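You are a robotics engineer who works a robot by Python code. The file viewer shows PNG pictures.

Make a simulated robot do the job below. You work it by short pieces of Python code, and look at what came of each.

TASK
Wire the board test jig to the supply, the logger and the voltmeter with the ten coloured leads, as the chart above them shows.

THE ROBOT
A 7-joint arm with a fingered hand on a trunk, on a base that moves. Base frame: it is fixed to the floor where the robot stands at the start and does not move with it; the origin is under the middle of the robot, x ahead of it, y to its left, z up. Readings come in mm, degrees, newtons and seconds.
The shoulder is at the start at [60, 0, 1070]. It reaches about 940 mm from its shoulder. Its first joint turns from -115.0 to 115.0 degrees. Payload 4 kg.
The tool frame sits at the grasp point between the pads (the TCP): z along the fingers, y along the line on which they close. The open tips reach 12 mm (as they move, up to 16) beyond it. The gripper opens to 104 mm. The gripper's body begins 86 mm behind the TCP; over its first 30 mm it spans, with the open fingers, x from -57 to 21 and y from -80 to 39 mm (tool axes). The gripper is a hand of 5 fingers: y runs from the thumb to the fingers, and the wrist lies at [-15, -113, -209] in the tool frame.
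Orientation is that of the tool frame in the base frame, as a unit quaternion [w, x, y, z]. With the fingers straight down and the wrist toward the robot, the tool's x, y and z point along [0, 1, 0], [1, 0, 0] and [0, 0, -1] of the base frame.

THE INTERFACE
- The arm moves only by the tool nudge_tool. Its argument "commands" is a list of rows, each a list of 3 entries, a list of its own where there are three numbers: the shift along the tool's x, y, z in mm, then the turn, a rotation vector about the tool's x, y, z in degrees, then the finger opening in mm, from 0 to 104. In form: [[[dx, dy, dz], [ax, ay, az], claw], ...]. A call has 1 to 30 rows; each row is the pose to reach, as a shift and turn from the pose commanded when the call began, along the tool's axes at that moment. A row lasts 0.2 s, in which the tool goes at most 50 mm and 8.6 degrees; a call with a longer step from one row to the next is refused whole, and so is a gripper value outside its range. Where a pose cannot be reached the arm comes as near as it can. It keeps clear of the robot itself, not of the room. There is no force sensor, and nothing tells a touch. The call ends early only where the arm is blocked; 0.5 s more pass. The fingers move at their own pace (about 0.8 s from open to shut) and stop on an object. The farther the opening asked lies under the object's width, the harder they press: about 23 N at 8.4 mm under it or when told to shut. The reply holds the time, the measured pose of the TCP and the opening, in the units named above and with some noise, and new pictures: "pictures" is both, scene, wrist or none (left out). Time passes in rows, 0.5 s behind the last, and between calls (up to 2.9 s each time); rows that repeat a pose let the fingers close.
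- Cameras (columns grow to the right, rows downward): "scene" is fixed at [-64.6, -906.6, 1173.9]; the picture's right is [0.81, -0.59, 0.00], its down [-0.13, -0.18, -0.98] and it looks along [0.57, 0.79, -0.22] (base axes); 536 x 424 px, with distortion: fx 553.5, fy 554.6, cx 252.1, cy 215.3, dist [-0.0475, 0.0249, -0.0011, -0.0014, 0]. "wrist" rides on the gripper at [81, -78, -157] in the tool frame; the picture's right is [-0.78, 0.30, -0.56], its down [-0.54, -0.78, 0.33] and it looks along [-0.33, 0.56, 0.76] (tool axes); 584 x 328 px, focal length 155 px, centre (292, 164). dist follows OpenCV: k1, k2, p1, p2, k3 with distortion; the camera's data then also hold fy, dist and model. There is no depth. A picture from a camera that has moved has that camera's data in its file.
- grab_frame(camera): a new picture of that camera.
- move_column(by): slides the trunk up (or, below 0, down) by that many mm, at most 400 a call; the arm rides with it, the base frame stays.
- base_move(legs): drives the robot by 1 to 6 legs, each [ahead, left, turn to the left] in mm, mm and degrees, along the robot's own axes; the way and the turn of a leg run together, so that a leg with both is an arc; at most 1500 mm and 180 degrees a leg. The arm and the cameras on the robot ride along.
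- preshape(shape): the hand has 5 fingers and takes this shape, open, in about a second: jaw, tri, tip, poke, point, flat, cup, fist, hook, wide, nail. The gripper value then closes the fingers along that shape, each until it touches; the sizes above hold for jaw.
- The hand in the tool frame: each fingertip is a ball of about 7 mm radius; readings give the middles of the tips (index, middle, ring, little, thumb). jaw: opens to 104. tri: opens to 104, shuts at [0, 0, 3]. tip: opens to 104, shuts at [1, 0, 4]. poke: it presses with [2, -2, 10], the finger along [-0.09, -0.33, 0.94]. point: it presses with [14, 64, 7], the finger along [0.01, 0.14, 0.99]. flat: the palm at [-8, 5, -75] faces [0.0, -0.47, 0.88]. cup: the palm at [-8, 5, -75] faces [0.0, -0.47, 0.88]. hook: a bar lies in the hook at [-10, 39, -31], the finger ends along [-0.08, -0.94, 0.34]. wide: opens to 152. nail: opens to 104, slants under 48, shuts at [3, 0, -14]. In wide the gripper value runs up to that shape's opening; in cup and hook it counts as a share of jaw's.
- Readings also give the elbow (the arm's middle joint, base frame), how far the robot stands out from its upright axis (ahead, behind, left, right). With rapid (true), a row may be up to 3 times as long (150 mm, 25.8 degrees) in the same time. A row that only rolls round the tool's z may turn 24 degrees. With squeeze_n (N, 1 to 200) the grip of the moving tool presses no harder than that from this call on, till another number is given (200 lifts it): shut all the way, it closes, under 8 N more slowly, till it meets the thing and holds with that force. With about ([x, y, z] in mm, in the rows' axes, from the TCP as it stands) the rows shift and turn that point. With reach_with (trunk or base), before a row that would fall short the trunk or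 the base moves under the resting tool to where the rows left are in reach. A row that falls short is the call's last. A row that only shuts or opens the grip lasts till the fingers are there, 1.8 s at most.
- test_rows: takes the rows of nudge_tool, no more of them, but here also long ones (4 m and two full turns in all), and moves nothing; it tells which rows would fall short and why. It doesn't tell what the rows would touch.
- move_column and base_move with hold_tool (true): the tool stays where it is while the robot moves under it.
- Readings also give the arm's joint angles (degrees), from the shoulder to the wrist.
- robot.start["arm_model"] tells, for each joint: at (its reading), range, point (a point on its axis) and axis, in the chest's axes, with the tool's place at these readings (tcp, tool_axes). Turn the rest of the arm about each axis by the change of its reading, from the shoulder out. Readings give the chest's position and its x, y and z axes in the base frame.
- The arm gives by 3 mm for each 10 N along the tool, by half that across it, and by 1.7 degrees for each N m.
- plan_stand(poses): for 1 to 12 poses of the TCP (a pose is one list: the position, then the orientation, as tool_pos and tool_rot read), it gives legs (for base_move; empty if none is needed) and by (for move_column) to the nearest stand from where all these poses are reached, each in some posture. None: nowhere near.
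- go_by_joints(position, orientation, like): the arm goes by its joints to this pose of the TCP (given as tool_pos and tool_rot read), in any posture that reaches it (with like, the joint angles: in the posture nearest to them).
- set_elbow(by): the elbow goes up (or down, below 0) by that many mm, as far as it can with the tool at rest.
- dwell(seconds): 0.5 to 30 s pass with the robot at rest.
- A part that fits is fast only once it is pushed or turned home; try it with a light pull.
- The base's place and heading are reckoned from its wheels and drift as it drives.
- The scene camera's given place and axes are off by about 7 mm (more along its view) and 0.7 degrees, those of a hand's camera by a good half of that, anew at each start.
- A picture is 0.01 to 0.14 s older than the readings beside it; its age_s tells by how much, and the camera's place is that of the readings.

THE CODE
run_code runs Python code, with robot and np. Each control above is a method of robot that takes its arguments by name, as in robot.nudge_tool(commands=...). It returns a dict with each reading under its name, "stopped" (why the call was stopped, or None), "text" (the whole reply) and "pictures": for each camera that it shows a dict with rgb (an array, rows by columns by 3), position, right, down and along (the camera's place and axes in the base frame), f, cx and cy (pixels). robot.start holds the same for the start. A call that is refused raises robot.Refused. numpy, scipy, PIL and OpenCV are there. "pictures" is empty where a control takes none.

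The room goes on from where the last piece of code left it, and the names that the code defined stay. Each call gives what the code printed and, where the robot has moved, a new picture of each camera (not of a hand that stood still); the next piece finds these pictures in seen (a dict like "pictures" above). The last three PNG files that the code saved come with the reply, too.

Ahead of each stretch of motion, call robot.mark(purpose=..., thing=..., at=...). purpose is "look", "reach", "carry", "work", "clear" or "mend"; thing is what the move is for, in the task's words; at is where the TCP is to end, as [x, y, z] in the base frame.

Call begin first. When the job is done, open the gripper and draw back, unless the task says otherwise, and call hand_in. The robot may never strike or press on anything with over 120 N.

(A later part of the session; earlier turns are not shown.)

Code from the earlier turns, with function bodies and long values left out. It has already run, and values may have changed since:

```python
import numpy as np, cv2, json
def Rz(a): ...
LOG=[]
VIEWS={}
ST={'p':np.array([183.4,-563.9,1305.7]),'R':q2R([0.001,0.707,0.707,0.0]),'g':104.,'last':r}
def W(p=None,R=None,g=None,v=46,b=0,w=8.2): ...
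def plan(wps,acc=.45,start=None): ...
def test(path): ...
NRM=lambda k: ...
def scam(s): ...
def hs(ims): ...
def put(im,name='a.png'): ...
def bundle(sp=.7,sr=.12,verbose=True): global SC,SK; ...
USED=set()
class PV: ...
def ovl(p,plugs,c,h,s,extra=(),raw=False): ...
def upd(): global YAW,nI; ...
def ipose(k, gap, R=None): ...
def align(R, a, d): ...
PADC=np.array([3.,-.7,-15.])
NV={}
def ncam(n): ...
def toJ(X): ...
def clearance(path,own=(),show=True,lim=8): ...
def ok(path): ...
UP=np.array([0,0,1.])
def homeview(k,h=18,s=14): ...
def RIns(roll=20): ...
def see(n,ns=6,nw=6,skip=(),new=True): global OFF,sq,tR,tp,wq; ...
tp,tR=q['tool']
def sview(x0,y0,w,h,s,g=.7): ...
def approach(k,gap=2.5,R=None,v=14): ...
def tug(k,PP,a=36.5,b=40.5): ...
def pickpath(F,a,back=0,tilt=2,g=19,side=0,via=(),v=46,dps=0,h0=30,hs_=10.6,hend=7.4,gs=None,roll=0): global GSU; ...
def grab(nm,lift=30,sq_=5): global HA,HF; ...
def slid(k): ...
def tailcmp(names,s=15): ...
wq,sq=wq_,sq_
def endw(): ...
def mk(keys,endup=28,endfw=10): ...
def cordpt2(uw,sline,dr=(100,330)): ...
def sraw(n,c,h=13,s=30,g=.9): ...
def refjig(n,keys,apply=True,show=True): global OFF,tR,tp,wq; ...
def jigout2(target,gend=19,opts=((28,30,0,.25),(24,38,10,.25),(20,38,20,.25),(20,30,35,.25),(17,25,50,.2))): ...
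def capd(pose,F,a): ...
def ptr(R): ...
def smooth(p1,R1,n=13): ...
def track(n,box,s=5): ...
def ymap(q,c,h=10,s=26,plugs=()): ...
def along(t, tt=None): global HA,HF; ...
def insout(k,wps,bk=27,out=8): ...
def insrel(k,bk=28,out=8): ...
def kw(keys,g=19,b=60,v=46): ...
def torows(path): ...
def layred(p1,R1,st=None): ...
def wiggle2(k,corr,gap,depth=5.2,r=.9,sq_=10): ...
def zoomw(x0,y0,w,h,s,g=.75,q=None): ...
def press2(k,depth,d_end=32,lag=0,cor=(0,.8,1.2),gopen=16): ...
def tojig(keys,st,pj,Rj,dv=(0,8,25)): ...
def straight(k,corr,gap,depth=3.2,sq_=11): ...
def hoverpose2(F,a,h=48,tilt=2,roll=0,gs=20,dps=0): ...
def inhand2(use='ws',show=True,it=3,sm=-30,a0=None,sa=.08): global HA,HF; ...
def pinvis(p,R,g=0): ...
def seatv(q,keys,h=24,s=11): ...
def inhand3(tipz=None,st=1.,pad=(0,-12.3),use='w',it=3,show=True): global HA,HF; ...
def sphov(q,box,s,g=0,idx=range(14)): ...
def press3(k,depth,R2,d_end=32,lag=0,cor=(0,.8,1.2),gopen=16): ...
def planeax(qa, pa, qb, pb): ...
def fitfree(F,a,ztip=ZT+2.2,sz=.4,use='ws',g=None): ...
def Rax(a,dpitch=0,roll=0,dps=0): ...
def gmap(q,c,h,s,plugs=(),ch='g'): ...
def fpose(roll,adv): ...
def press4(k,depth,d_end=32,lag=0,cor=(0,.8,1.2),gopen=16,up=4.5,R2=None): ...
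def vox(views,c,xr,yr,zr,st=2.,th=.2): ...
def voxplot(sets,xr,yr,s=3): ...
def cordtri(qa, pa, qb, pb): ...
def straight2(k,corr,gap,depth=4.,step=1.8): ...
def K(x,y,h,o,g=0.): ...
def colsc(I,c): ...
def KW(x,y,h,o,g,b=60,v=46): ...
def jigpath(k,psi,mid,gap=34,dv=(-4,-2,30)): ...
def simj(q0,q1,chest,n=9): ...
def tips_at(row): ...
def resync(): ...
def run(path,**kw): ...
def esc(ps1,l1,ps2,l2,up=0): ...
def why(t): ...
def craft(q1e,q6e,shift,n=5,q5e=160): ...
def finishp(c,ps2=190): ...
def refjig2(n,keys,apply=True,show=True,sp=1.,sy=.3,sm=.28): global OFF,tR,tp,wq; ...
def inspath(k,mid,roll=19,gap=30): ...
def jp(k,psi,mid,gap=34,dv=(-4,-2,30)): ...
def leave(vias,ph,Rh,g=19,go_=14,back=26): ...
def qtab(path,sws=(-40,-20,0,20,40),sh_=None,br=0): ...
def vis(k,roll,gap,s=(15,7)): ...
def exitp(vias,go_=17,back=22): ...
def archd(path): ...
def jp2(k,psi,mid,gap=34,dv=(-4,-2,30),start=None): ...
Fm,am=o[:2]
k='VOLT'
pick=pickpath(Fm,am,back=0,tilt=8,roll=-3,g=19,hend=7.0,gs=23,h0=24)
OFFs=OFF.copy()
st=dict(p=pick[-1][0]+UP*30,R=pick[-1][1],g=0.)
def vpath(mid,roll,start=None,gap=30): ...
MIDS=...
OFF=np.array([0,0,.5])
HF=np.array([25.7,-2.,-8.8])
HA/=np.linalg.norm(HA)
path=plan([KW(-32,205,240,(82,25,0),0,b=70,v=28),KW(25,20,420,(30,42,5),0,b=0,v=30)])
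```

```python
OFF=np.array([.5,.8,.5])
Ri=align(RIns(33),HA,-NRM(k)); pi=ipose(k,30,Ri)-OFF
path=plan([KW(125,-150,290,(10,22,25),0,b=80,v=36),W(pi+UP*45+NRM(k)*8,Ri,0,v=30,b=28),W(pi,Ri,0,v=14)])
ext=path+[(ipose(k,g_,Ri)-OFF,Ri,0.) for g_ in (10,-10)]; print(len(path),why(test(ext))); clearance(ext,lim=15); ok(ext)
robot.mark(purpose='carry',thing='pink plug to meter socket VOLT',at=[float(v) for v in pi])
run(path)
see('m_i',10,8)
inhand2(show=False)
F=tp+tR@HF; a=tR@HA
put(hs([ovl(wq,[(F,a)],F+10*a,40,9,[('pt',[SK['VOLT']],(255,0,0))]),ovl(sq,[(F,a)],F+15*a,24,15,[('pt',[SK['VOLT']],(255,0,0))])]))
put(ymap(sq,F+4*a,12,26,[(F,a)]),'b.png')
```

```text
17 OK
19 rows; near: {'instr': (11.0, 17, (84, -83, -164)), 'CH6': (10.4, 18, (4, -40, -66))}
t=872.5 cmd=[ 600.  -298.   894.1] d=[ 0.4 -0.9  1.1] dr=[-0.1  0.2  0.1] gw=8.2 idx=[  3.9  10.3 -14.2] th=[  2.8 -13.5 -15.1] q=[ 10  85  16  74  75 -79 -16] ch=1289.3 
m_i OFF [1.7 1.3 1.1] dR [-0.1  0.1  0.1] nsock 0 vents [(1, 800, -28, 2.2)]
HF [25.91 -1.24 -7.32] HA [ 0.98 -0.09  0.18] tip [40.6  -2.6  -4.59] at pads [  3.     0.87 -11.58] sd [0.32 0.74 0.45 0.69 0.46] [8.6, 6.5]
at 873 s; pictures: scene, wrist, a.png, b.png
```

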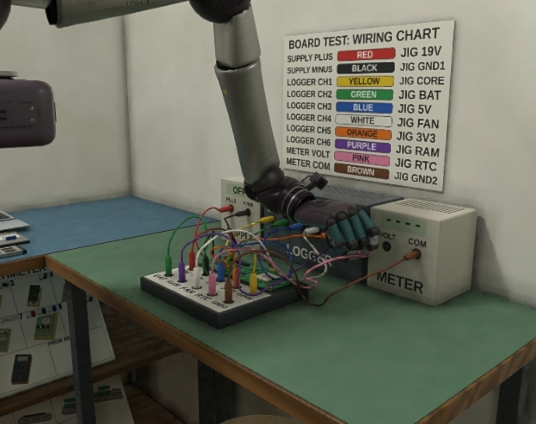

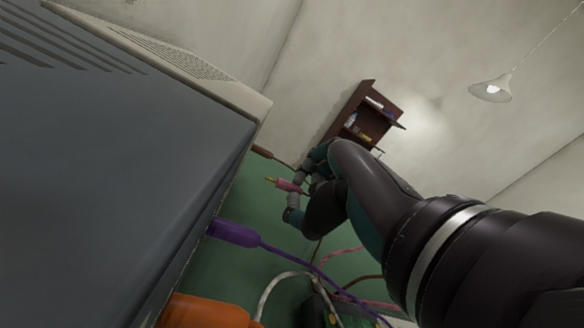

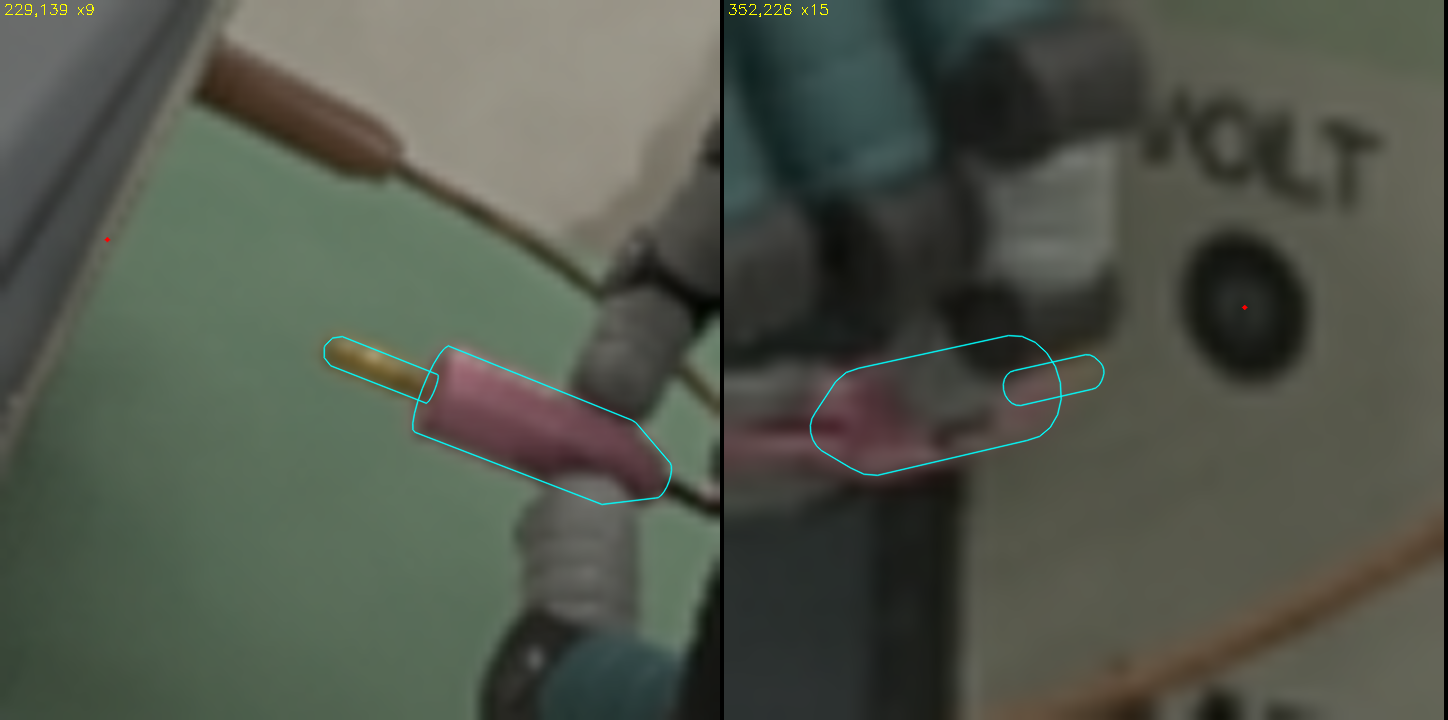

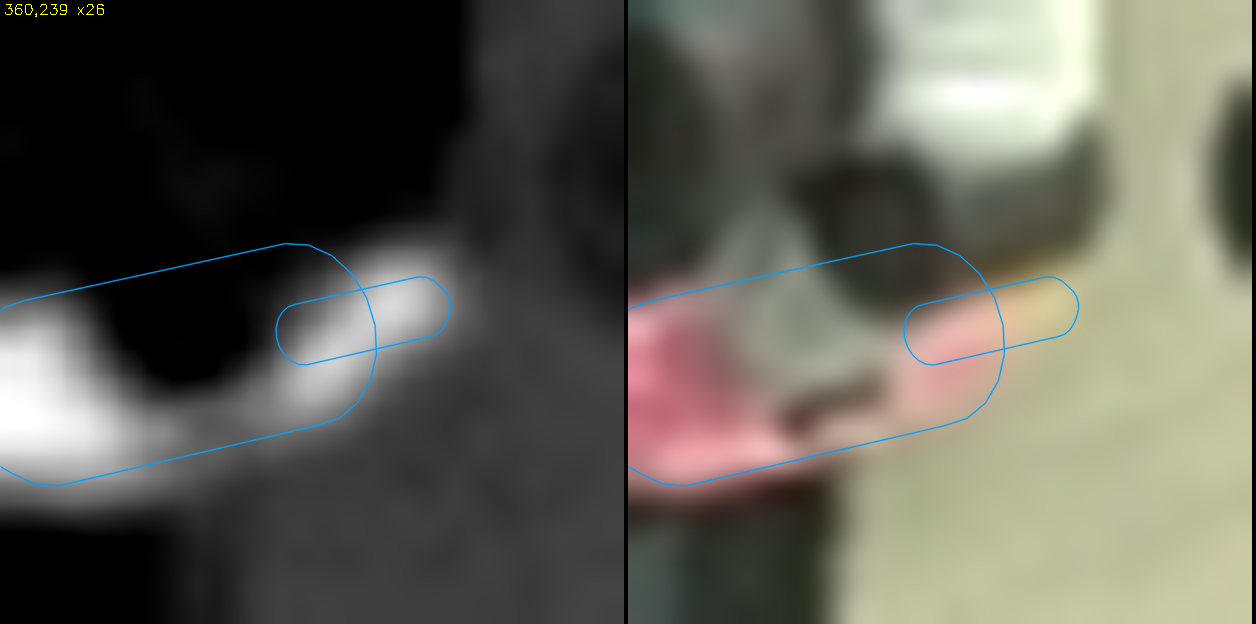

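```python
def seatoff(q,kk):
    F=SK[kk]+.5*NRM(kk); a=-NRM(kk); r_=F-q['position']; u=np.cross(a,r_); u/=np.linalg.norm(u); u*=np.sign(u[2]); d0=np.zeros(2)
    for it in range(2):
        pv=PV(q,F+u*d0[0]+a*d0[1],a,(),smin=-33,smax=-6); best=[]
        for d in np.arange(-2,2.01,.2):
            for e in np.arange(-2,2.01,.4):
                o=pv.res(F+u*(d0[0]+d)+a*(d0[1]+e),a); best.append((np.sum(np.sqrt(1+o*o)-1),d,e))
        b=min(best); d0=d0+b[1:]
    print(kk,'seen offset across',d0[0].round(2),'along',d0[1].round(2),'u',(Rz(YAW).T@u).round(2))
for kk in ('CH6','COM'): seatoff(wq,kk)
put(hs([ovl(wq,[(SK['CH6']+.5*NRM('CH6'),-NRM('CH6'))],SK['CH6']+18*NRM('CH6'),36,10),ovl(wq,[(SK['COM']+.5*NRM('COM'),-NRM('COM'))],SK['COM']+18*NRM('COM'),18,20)]))
along(-.9,-1.3)
F=tp+tR@HF; a=tR@HA; put(ymap(sq,F+4*a,12,26,[(F,a)]),'b.png'); print(Rz(YAW).T@a, NV['m_i']['pv'])
```

```text
CH6 seen offset across -0.2 along -1.2 u [ 0.   -0.79  0.61]
COM seen offset across -0.0 along -0.4 u [ 0.   -0.4   0.92]
HF [26.18 -1.64 -8.09] HA [ 0.98 -0.1   0.16] tip [40.91 -3.16 -5.72]
[ 1.    0.03 -0.04] [ 0.25  0.39 -0.59 -0.06  0.    0.01]
at 873 s; pictures: a.png, b.png
```

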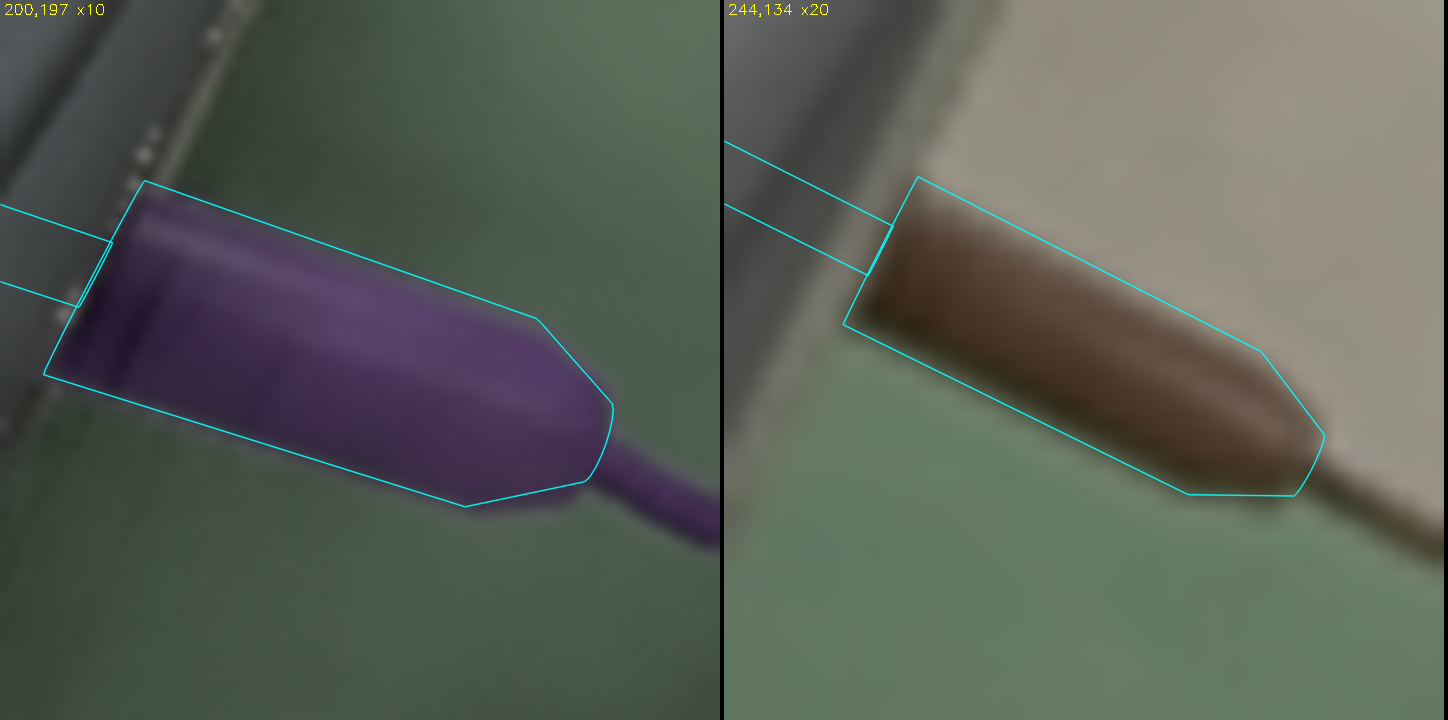

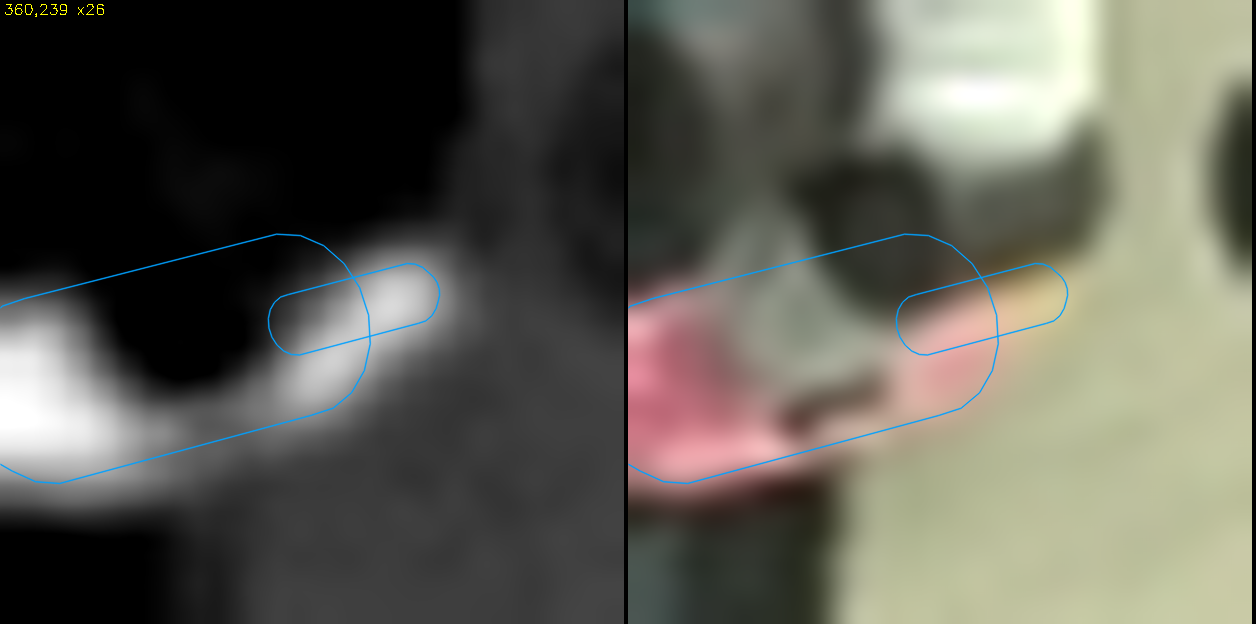

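```python
along(.3,.3)
Rn=align(ST['R'],HA,-NRM(k)); print(ptr(Rn)); clearance([(ipose(k,g_,Rn)-OFF,Rn,0.) for g_ in (2.5,-9)],lim=15)
approach(k,2.5)
see('m_j',10,8)
F=tp+tR@HF; a=tR@HA; print('tip-mouth',(Rz(YAW).T@(F+15*a-SK[k]-.7*NRM(k))).round(2), NV['m_j']['pv'],Rz(YAW).T@a)
L=LOG[-1]; print('by readings',(Rz(YAW).T@(L['p']+L['R']@(HF+15*HA+[.4,0,-.3])-SK[k]-.7*NRM(k))).round(2))
put(ymap(sq,F+6*a,12,26,[(F,a)]),'b.png')
put(hs([ovl(wq,[(F,a)],F-10*a,30,12),ovl(sq,[(F,a)],F+2*a,16,22,[('pt',[SK[k]],(255,0,0))])]))
```

```text
HF [26.11 -1.51 -7.83] HA [ 0.98 -0.1   0.16] tip [40.84 -3.03 -5.46]
(6, 11, 33)
2 rows; near: {'instr': (13.6, 0, (84, -83, -164)), 'CH6': (9.4, 1, (4, -40, -66))}
4 rows; near: {}
t=874.0 cmd=[ 626.5 -294.2  893.4] d=[ 0.2 -0.3  1.5] dr=[-0.  -0.1 -0.2] gw=8.2 idx=[  3.9  10.3 -14.2] th=[  2.8 -13.5 -15.1] q=[  9  87  16  68  76 -79 -18] ch=1289.3 
m_j OFF [0.9 0.9 1.5] dR [-0.1 -0.1  0.1] nsock 0 vents [(1, 800, -28, 2.4)]
tip-mouth [-3.38 -0.16  0.43] [ 0.92  1.37  0.51 -0.02 -0.06 -0.03] [1. 0. 0.]
by readings [-3.73 -1.42  0.78]
at 874 s; pictures: scene, wrist, b.png, a.png
```

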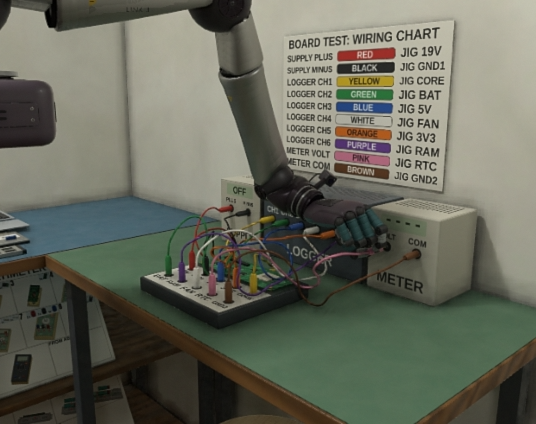

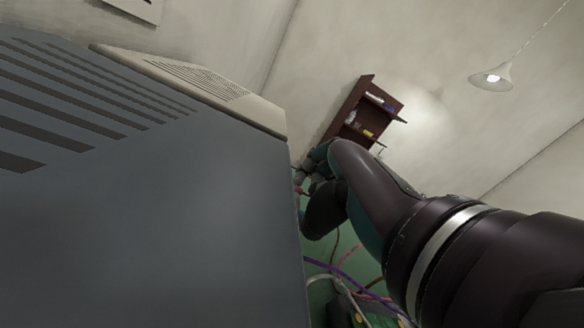

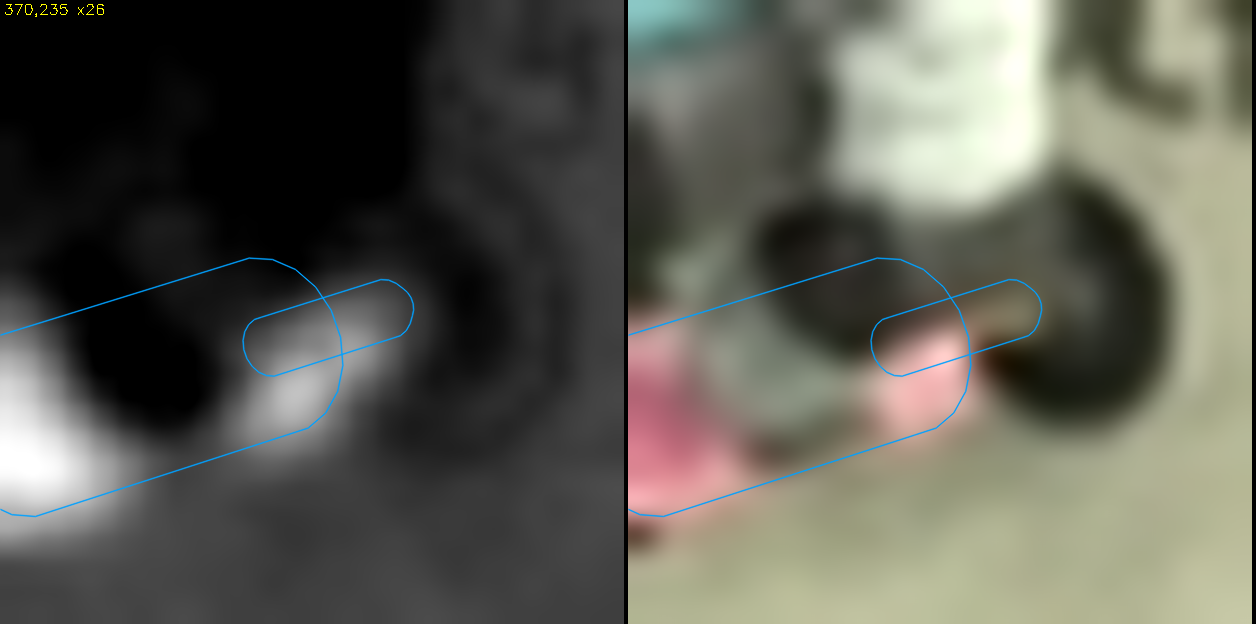

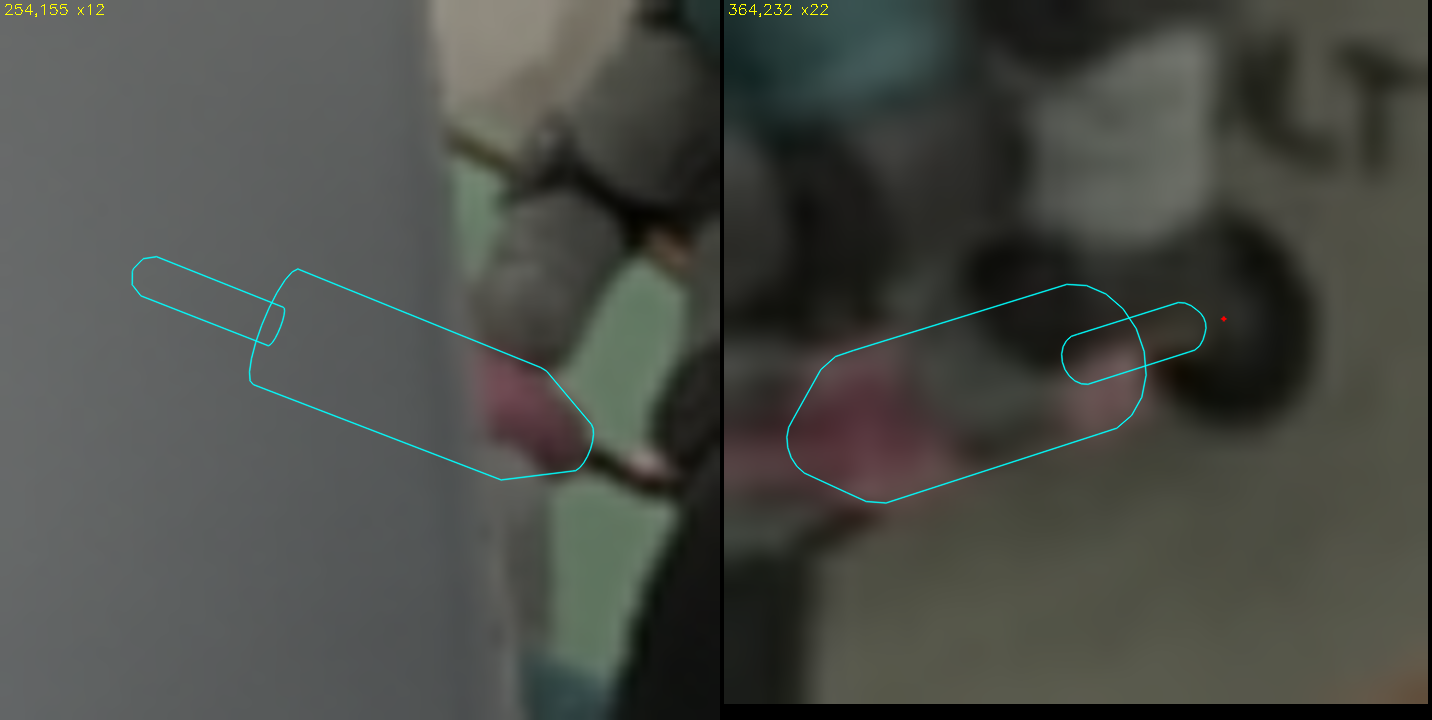

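```python
straight2(k,(0,.2,-.1),3.3,4.0)
see('m_k',10,4)
F=tp+tR@HF; a=tR@HA; print('tip-mouth',(Rz(YAW).T@(F+15*a-SK[k]-.7*NRM(k))).round(2))
tj,Rj_=ncam('m_j')['tool']
put(hs([sraw('m_j',tj+Rj_@(HF-16*HA),16,22),sraw('m_k',F-16*a,16,22)]),'b.png')
put(tailcmp(['m_j','m_k']))
```

```text
t=875.2 cmd=[ 633.7 -293.3  893.3] d=[-0.4 -1.6  0.7] dr=[ 0.1 -0.2 -0.1] gw=7.8 idx=[  3.1   9.3 -14.1] th=[  3.4 -11.6 -15.1] q=[  9  88  17  66  76 -79 -19] ch=1289.3 
m_k OFF [0.9 1.2 1.1] dR [-0.1 -0.2  0.1] nsock 0 vents [(1, 800, -28, 2.5)]
tip-mouth [3.99 0.32 0.02]
at 875 s; pictures: scene, wrist, b.png, a.png
```

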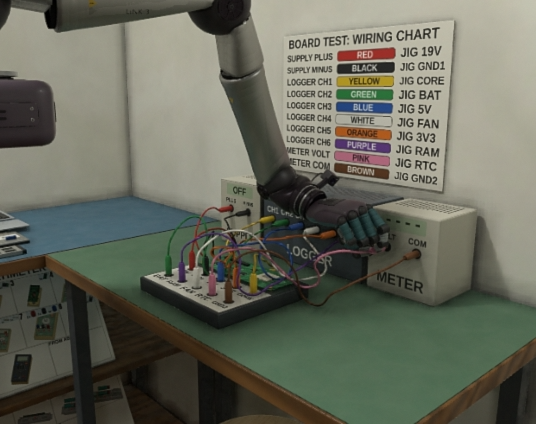

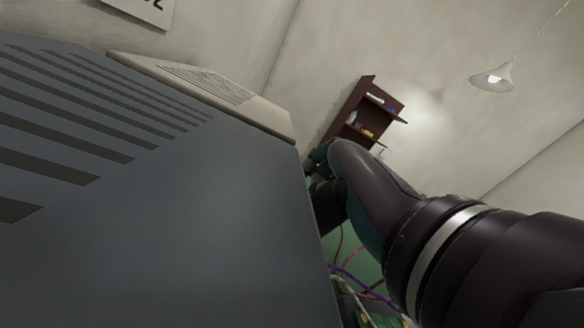

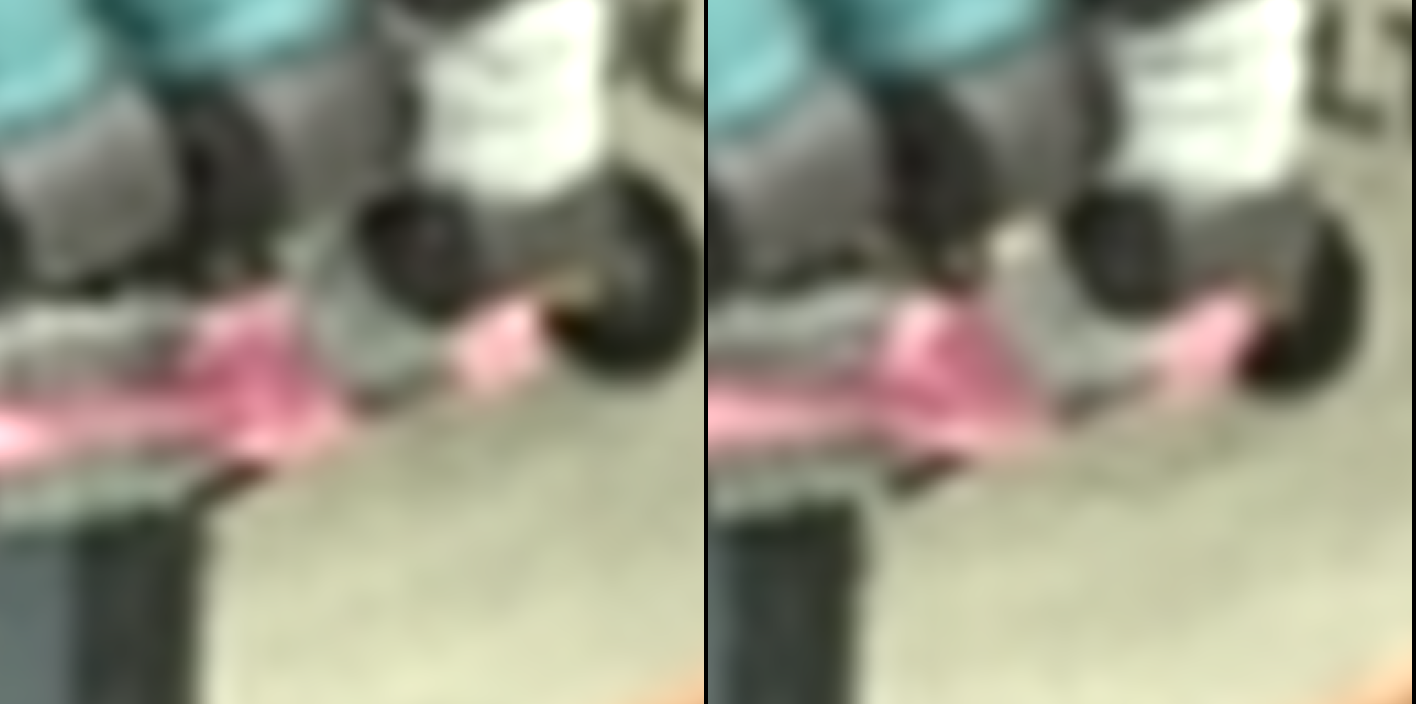

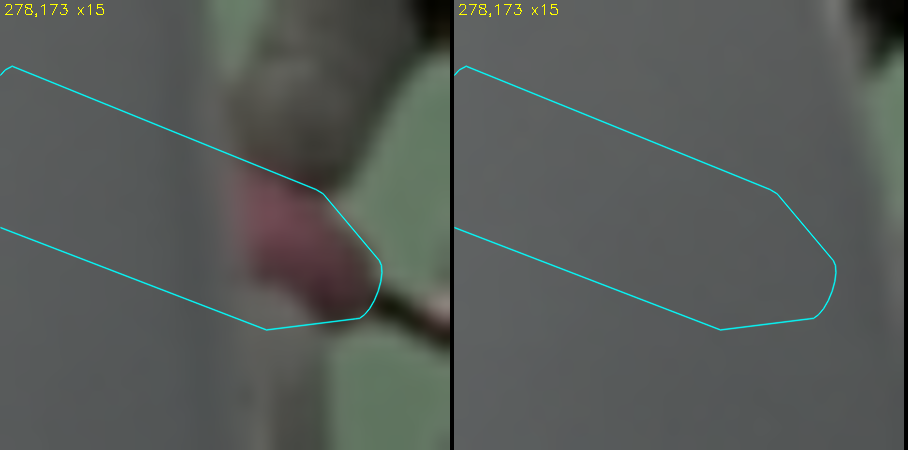

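```python
n=NRM(k); R=ST['R']; p0=ST['p'].copy()
run([(p0-n*d,R,0.) for d in (1.7,3.4,5.1)])
see('m_l',8,3); F=tp+tR@HF; a=tR@HA; print('tip-mouth',(Rz(YAW).T@(F+15*a-SK[k]-.7*NRM(k))).round(2))
tj,Rj_=ncam('m_k')['tool']
put(hs([sraw('m_k',tj+Rj_@(HF-16*HA),16,22),sraw('m_l',F-16*a,16,22)]),'b.png')
```

```text
t=876.3 cmd=[ 638.8 -292.7  893.3] d=[-0.8  0.3  1.6] dr=[ 0.1 -0.3 -0. ] gw=7.4 idx=[  3.1   9.3 -14.1] th=[  3.4 -11.6 -15.1] q=[  9  88  17  65  76 -79 -20] ch=1289.3 
m_l OFF [0.3 1.7 1.8] dR [-0.1 -0.2  0.2] nsock 0 vents [(1, 800, -28, 2.7)]
tip-mouth [8.48 0.88 0.76]
at 876 s; pictures: scene, wrist, b.png
```

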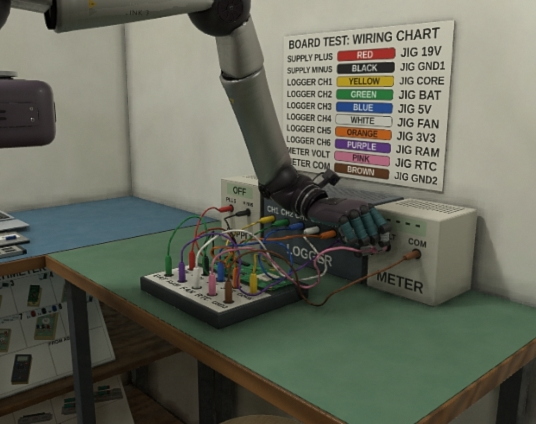

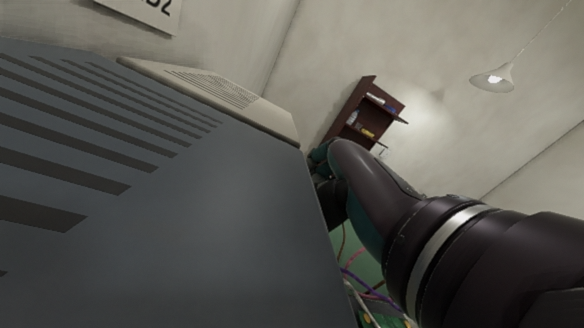

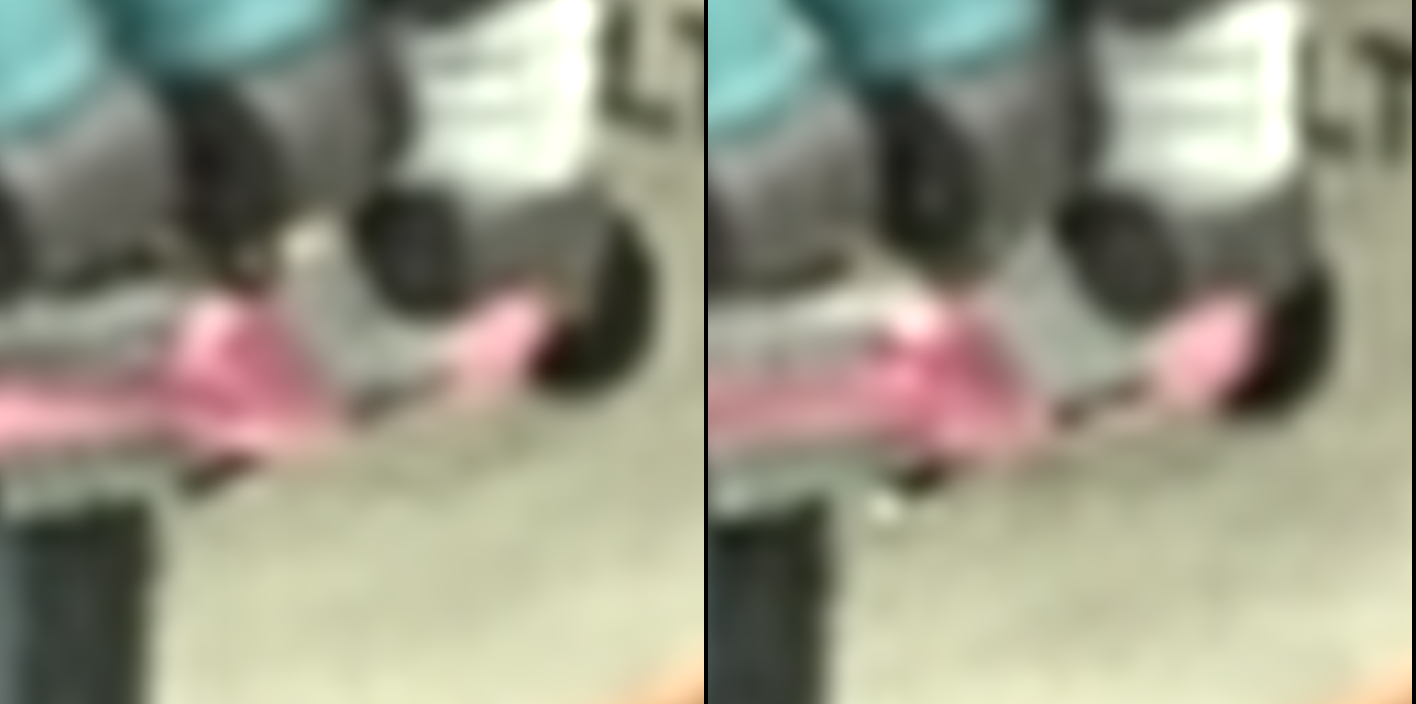

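```python
PP=press4(k,8.5,d_end=32,lag=.5,cor=(0,0,.4),gopen=15,up=.5)
see('m_p',8,3)
print('located',np.round(toJ(tp+tR@PADC)-toJ(SK[k]),1))
put(hs([sraw('m_p',SK[k]+18*NRM(k),18,20),homeview(k,18,20)]),'b.png')
```

```text
t=880.4 cmd=[ 637.  -296.1  891.7] d=[-4.6 -1.1  0.2] dr=[-0.  -0.1 -0.2] gw=0.0 idx=[  5.    1.6 -14.8] th=[  2.7  -8.8 -16.8] q=[  9  88  16  66  76 -79 -19] ch=1288.9 
padh 37.6 [-38.3  -1.5  -0.6]
m_p OFF [-3.5 -0.4  0.2] dR [ 0.  -0.2  0.1] nsock 0 vents [(1, 800, -28, 2.4)]
located [-37.1  -0.9  -0.6]
at 880 s; pictures: scene, wrist, b.png
```

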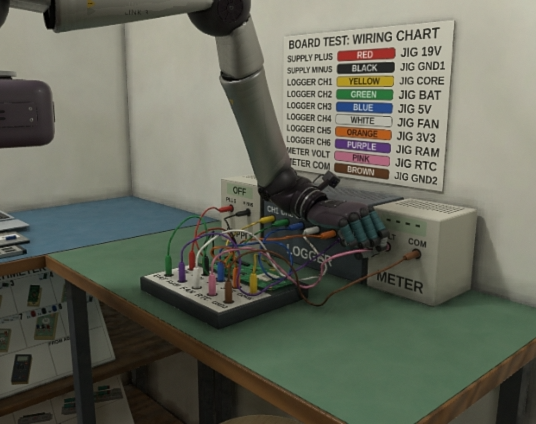

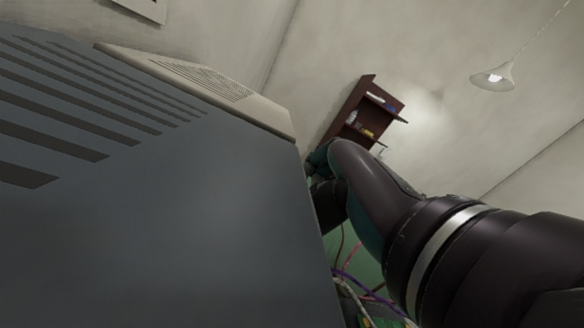

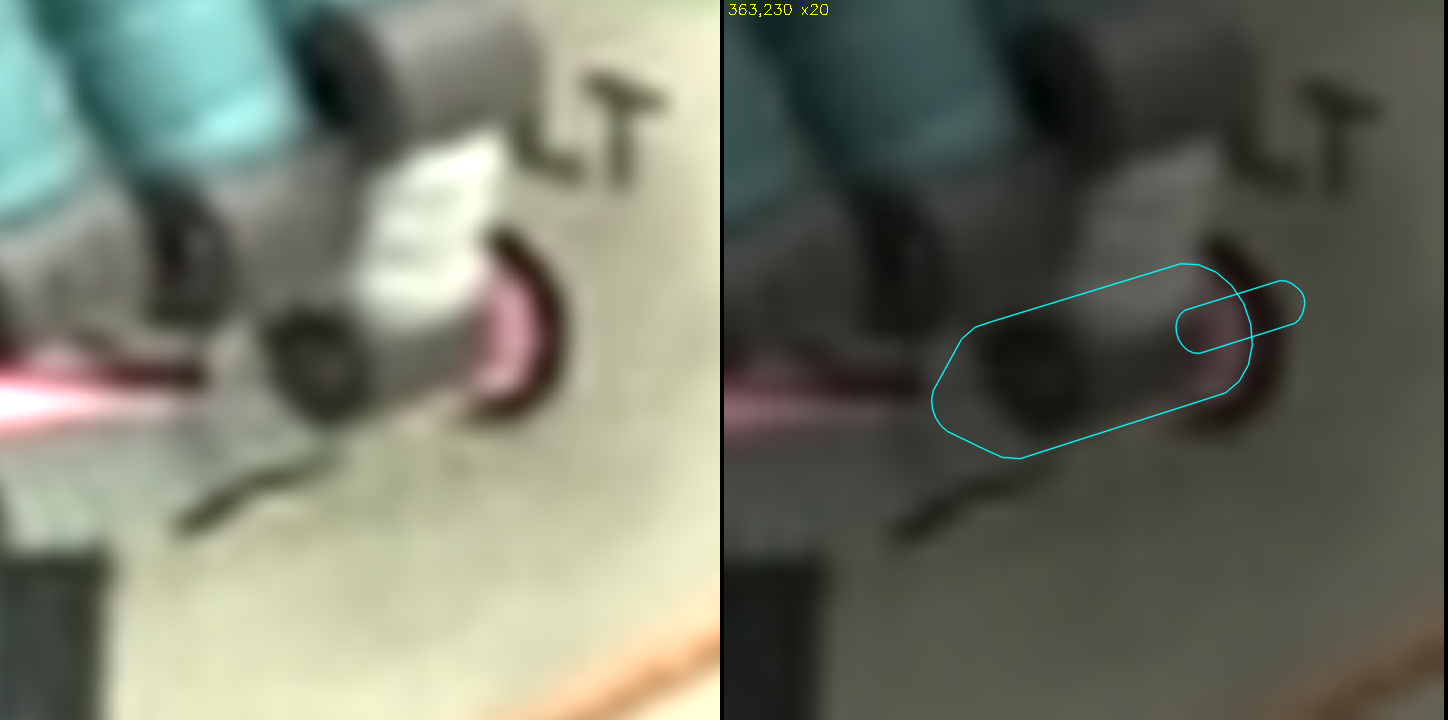

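```python
tug(k,PP,38,42)
R=ST['R']; p0=ST['p'].copy()
path=[(p0,R,17.)]+plan([W(p0-R[:,2]*16+UP*18+NRM(k)*8,R,19,v=14,b=10),KW(150,-150,175,(6,14,28),30,b=50,v=36),KW(85,-100,275,(8,18,15),80,b=0,v=36)],start=dict(p=p0,R=R,g=17.))
print(len(path),why(test(path))); clearance(path[2:],own=(k,),lim=20); ok(path)
robot.mark(purpose='clear',thing='pink lead, draw back',at=[float(v) for v in path[-1][0]])
run(path)
see('z_a',14,10)
IK_=['PLUS','MINUS','CH1','CH2','CH3','CH4','CH5','CH6','VOLT','COM']; JK_=['19V','GND1','5V','3V3','CORE','BAT','RAM','FAN','RTC','GND2']
put(np.vstack([hs([homeview(kk,14,13) for kk in ks]) for ks in (IK_[:5],IK_[5:])]),'a.png')
put(np.vstack([hs([homeview(kk,15,12) for kk in ks]) for ks in (JK_[:5],JK_[5:])]),'b.png')
put(sview(130,160,350,175,5),'c.png')
```

```text
t=881.4 cmd=[ 627.1 -297.2  891.3] d=[ 0.7 -0.4  2. ] dr=[-0.  -0.2 -0.1] gw=0.0 idx=[  4.3   2.1 -14.2] th=[  2.1 -10.8 -15. ] q=[  9  87  16  68  76 -79 -18] ch=1288.9 
pads after pull 42.2
10 OK
8 rows; near: {}
t=884.6 cmd=[ 528.8 -216.4 1080.6] d=[ 0.9 -0.2  1. ] dr=[-0.4 -0.1 -0. ] gw=81.4 idx=[ 0.2 47.4  3.7] th=[ -0.1 -48.5   3.8] q=[ 20  45  31 114  82 -70 -11] ch=1288.0 
z_a OFF [ 1.4 -0.3  0.7] dR [-0.3  0.2  0. ] nsock 0 vents [(1, 800, -32, 3.0), (2, 700, -85, 8.6)]
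at 885 s; pictures: scene, wrist, a.png, b.png, c.png
```

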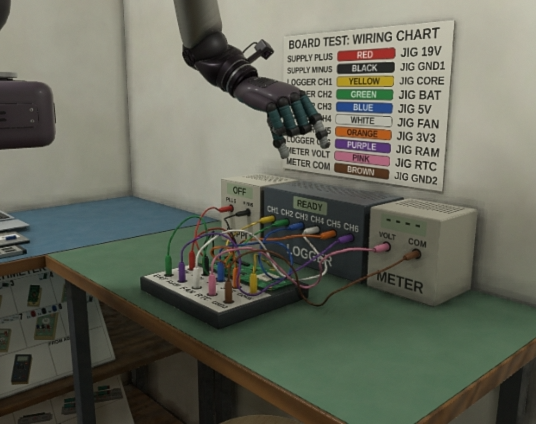

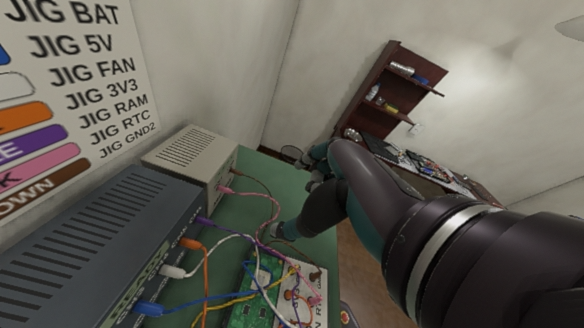

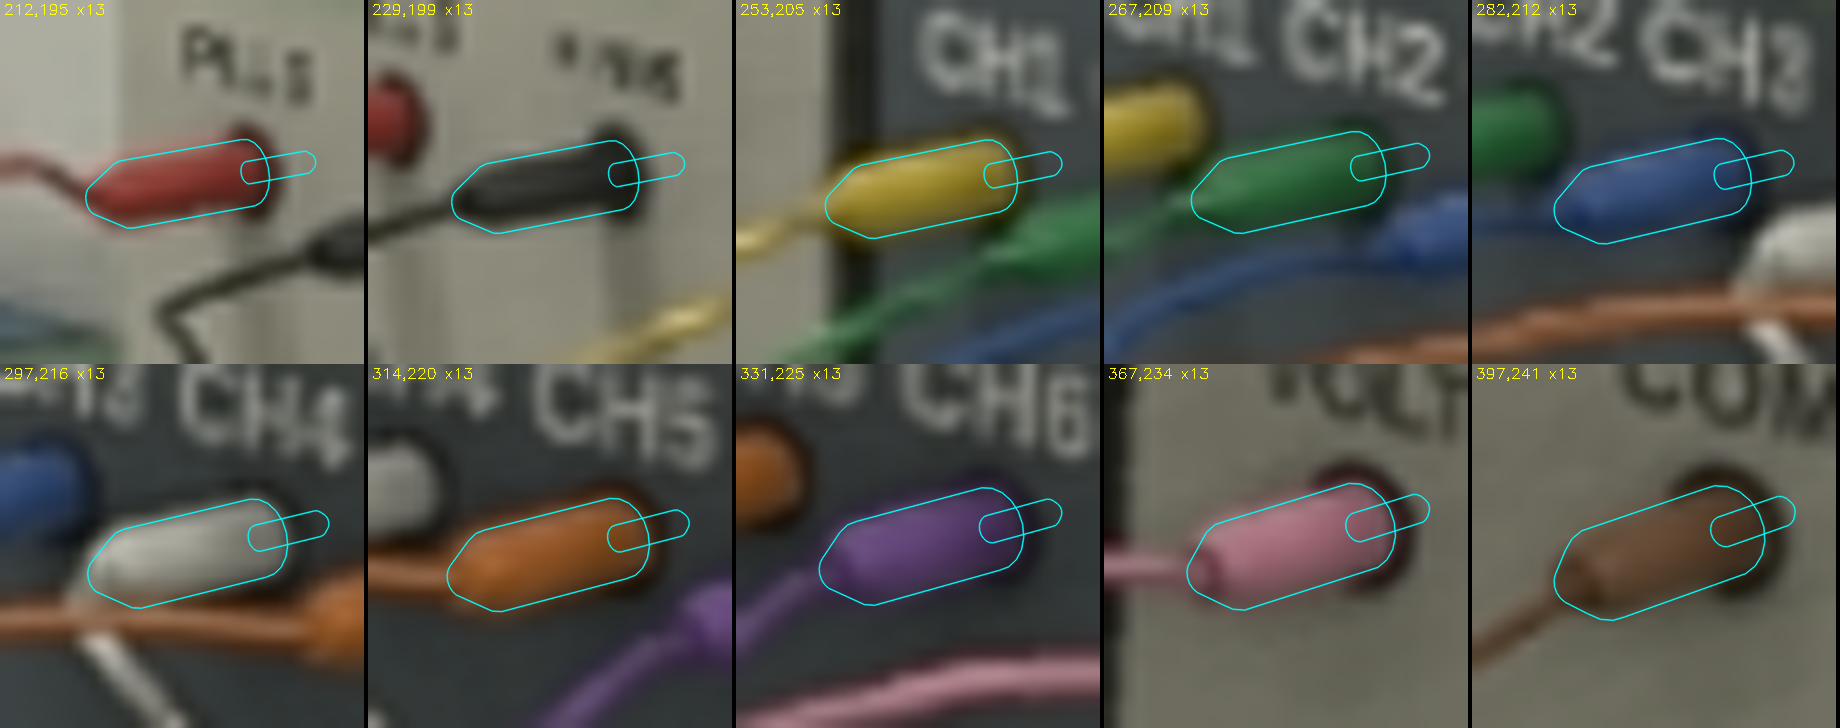

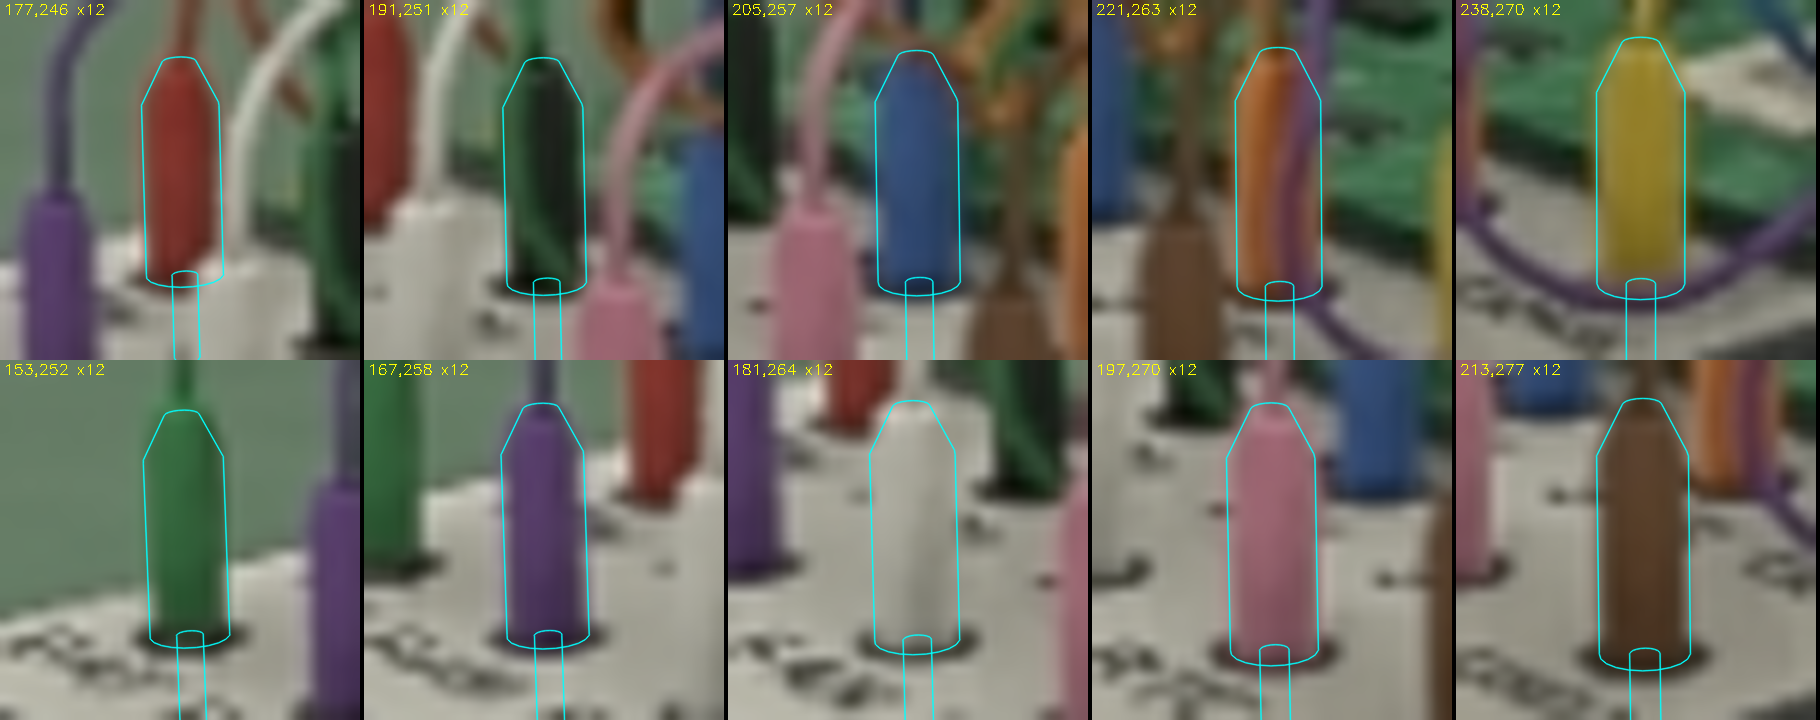

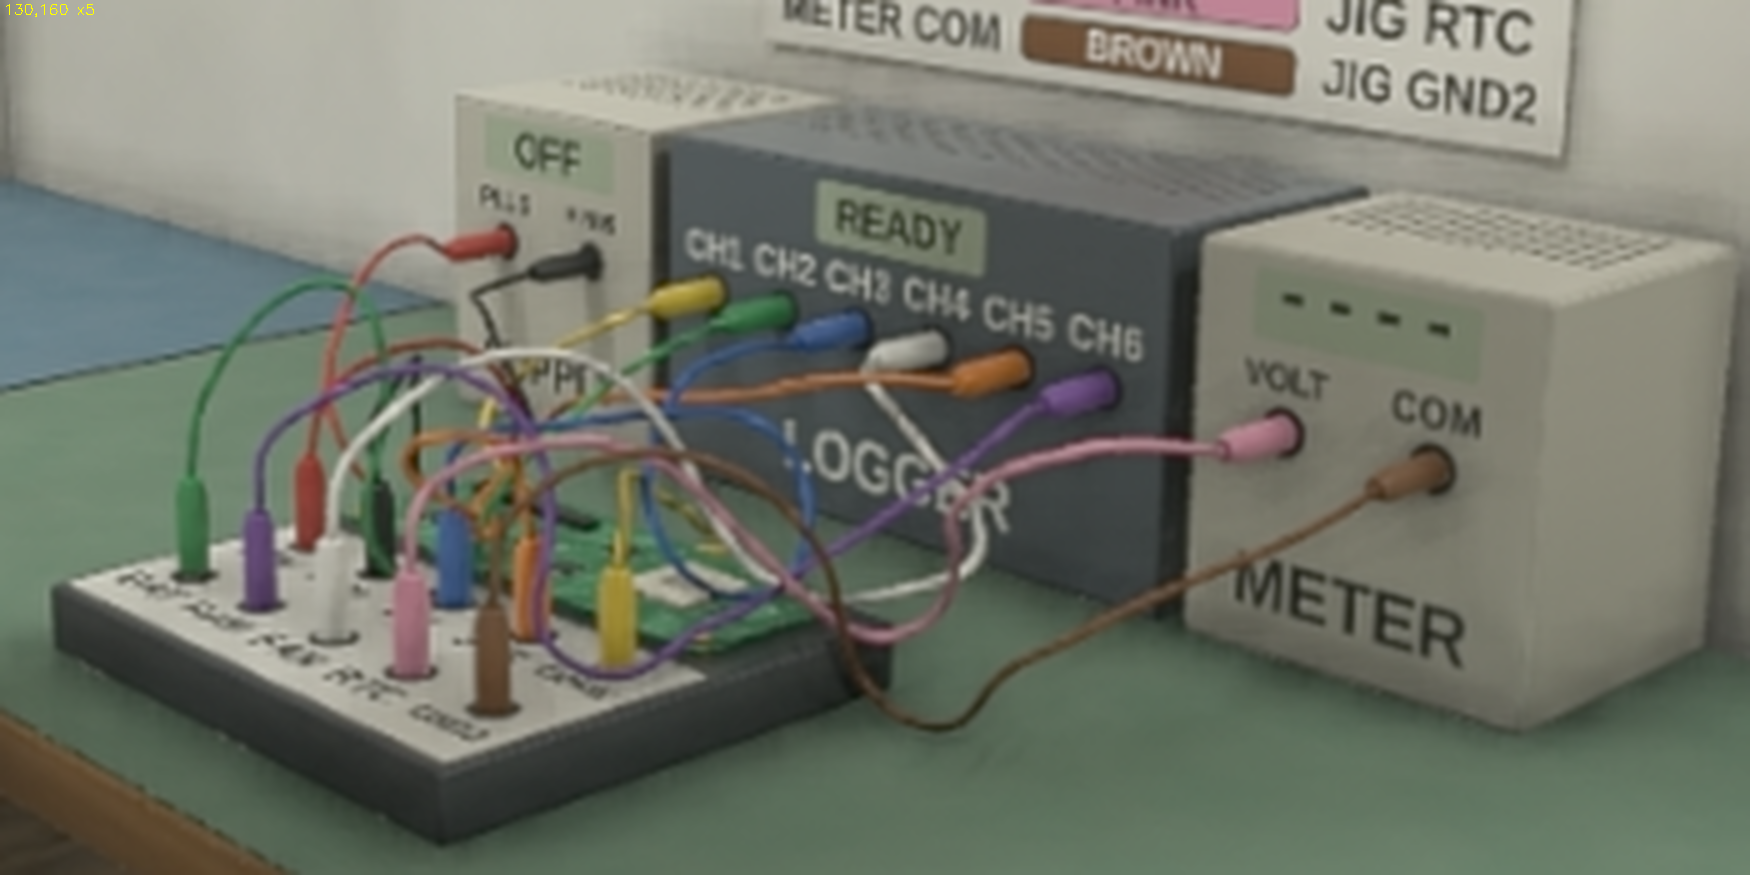

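```python
sa=scam(VIEWS['m_a'][0]); I=np.clip(sa['rgbf'][15:200,275:465],0,255).astype(np.uint8)
put(hs([cv2.resize(I,None,fx=4.5,fy=4.5,interpolation=cv2.INTER_LANCZOS4),zoomw(170,205,150,123,6,q=ncam('k_a')) if False else zoomw(150,80,130,140,6,q=ncam('k_a'))]),'a.png')
put(hs([ovl(wq,[(SK[kk]+.5*NRM(kk),-NRM(kk))],SK[kk]+16*NRM(kk),20,8) for kk in ('CH3','CH4','CH5','CH6','VOLT','COM')]),'b.png')
s0=robot.start['pictures']['scene']['rgb'] if 'pictures' in robot.start else robot.start['scene']['rgb']
put(hs([cv2.resize(np.asarray(s0).astype(np.uint8),None,fx=1.7,fy=1.7,interpolation=cv2.INTER_CUBIC),cv2.resize(np.clip(sq['rgbf'],0,255).astype(np.uint8),None,fx=1.7,fy=1.7,interpolation=cv2.INTER_CUBIC)]),'c.png')
print(sorted(USED), len(USED))
```

```text
['19V', '3V3', '5V', 'BAT', 'CH1', 'CH2', 'CH3', 'CH4', 'CH5', 'CH6', 'COM', 'CORE', 'FAN', 'GND1', 'GND2', 'MINUS', 'PLUS', 'RAM', 'RTC', 'VOLT'] 20
at 885 s; pictures: a.png, b.png, c.png
```

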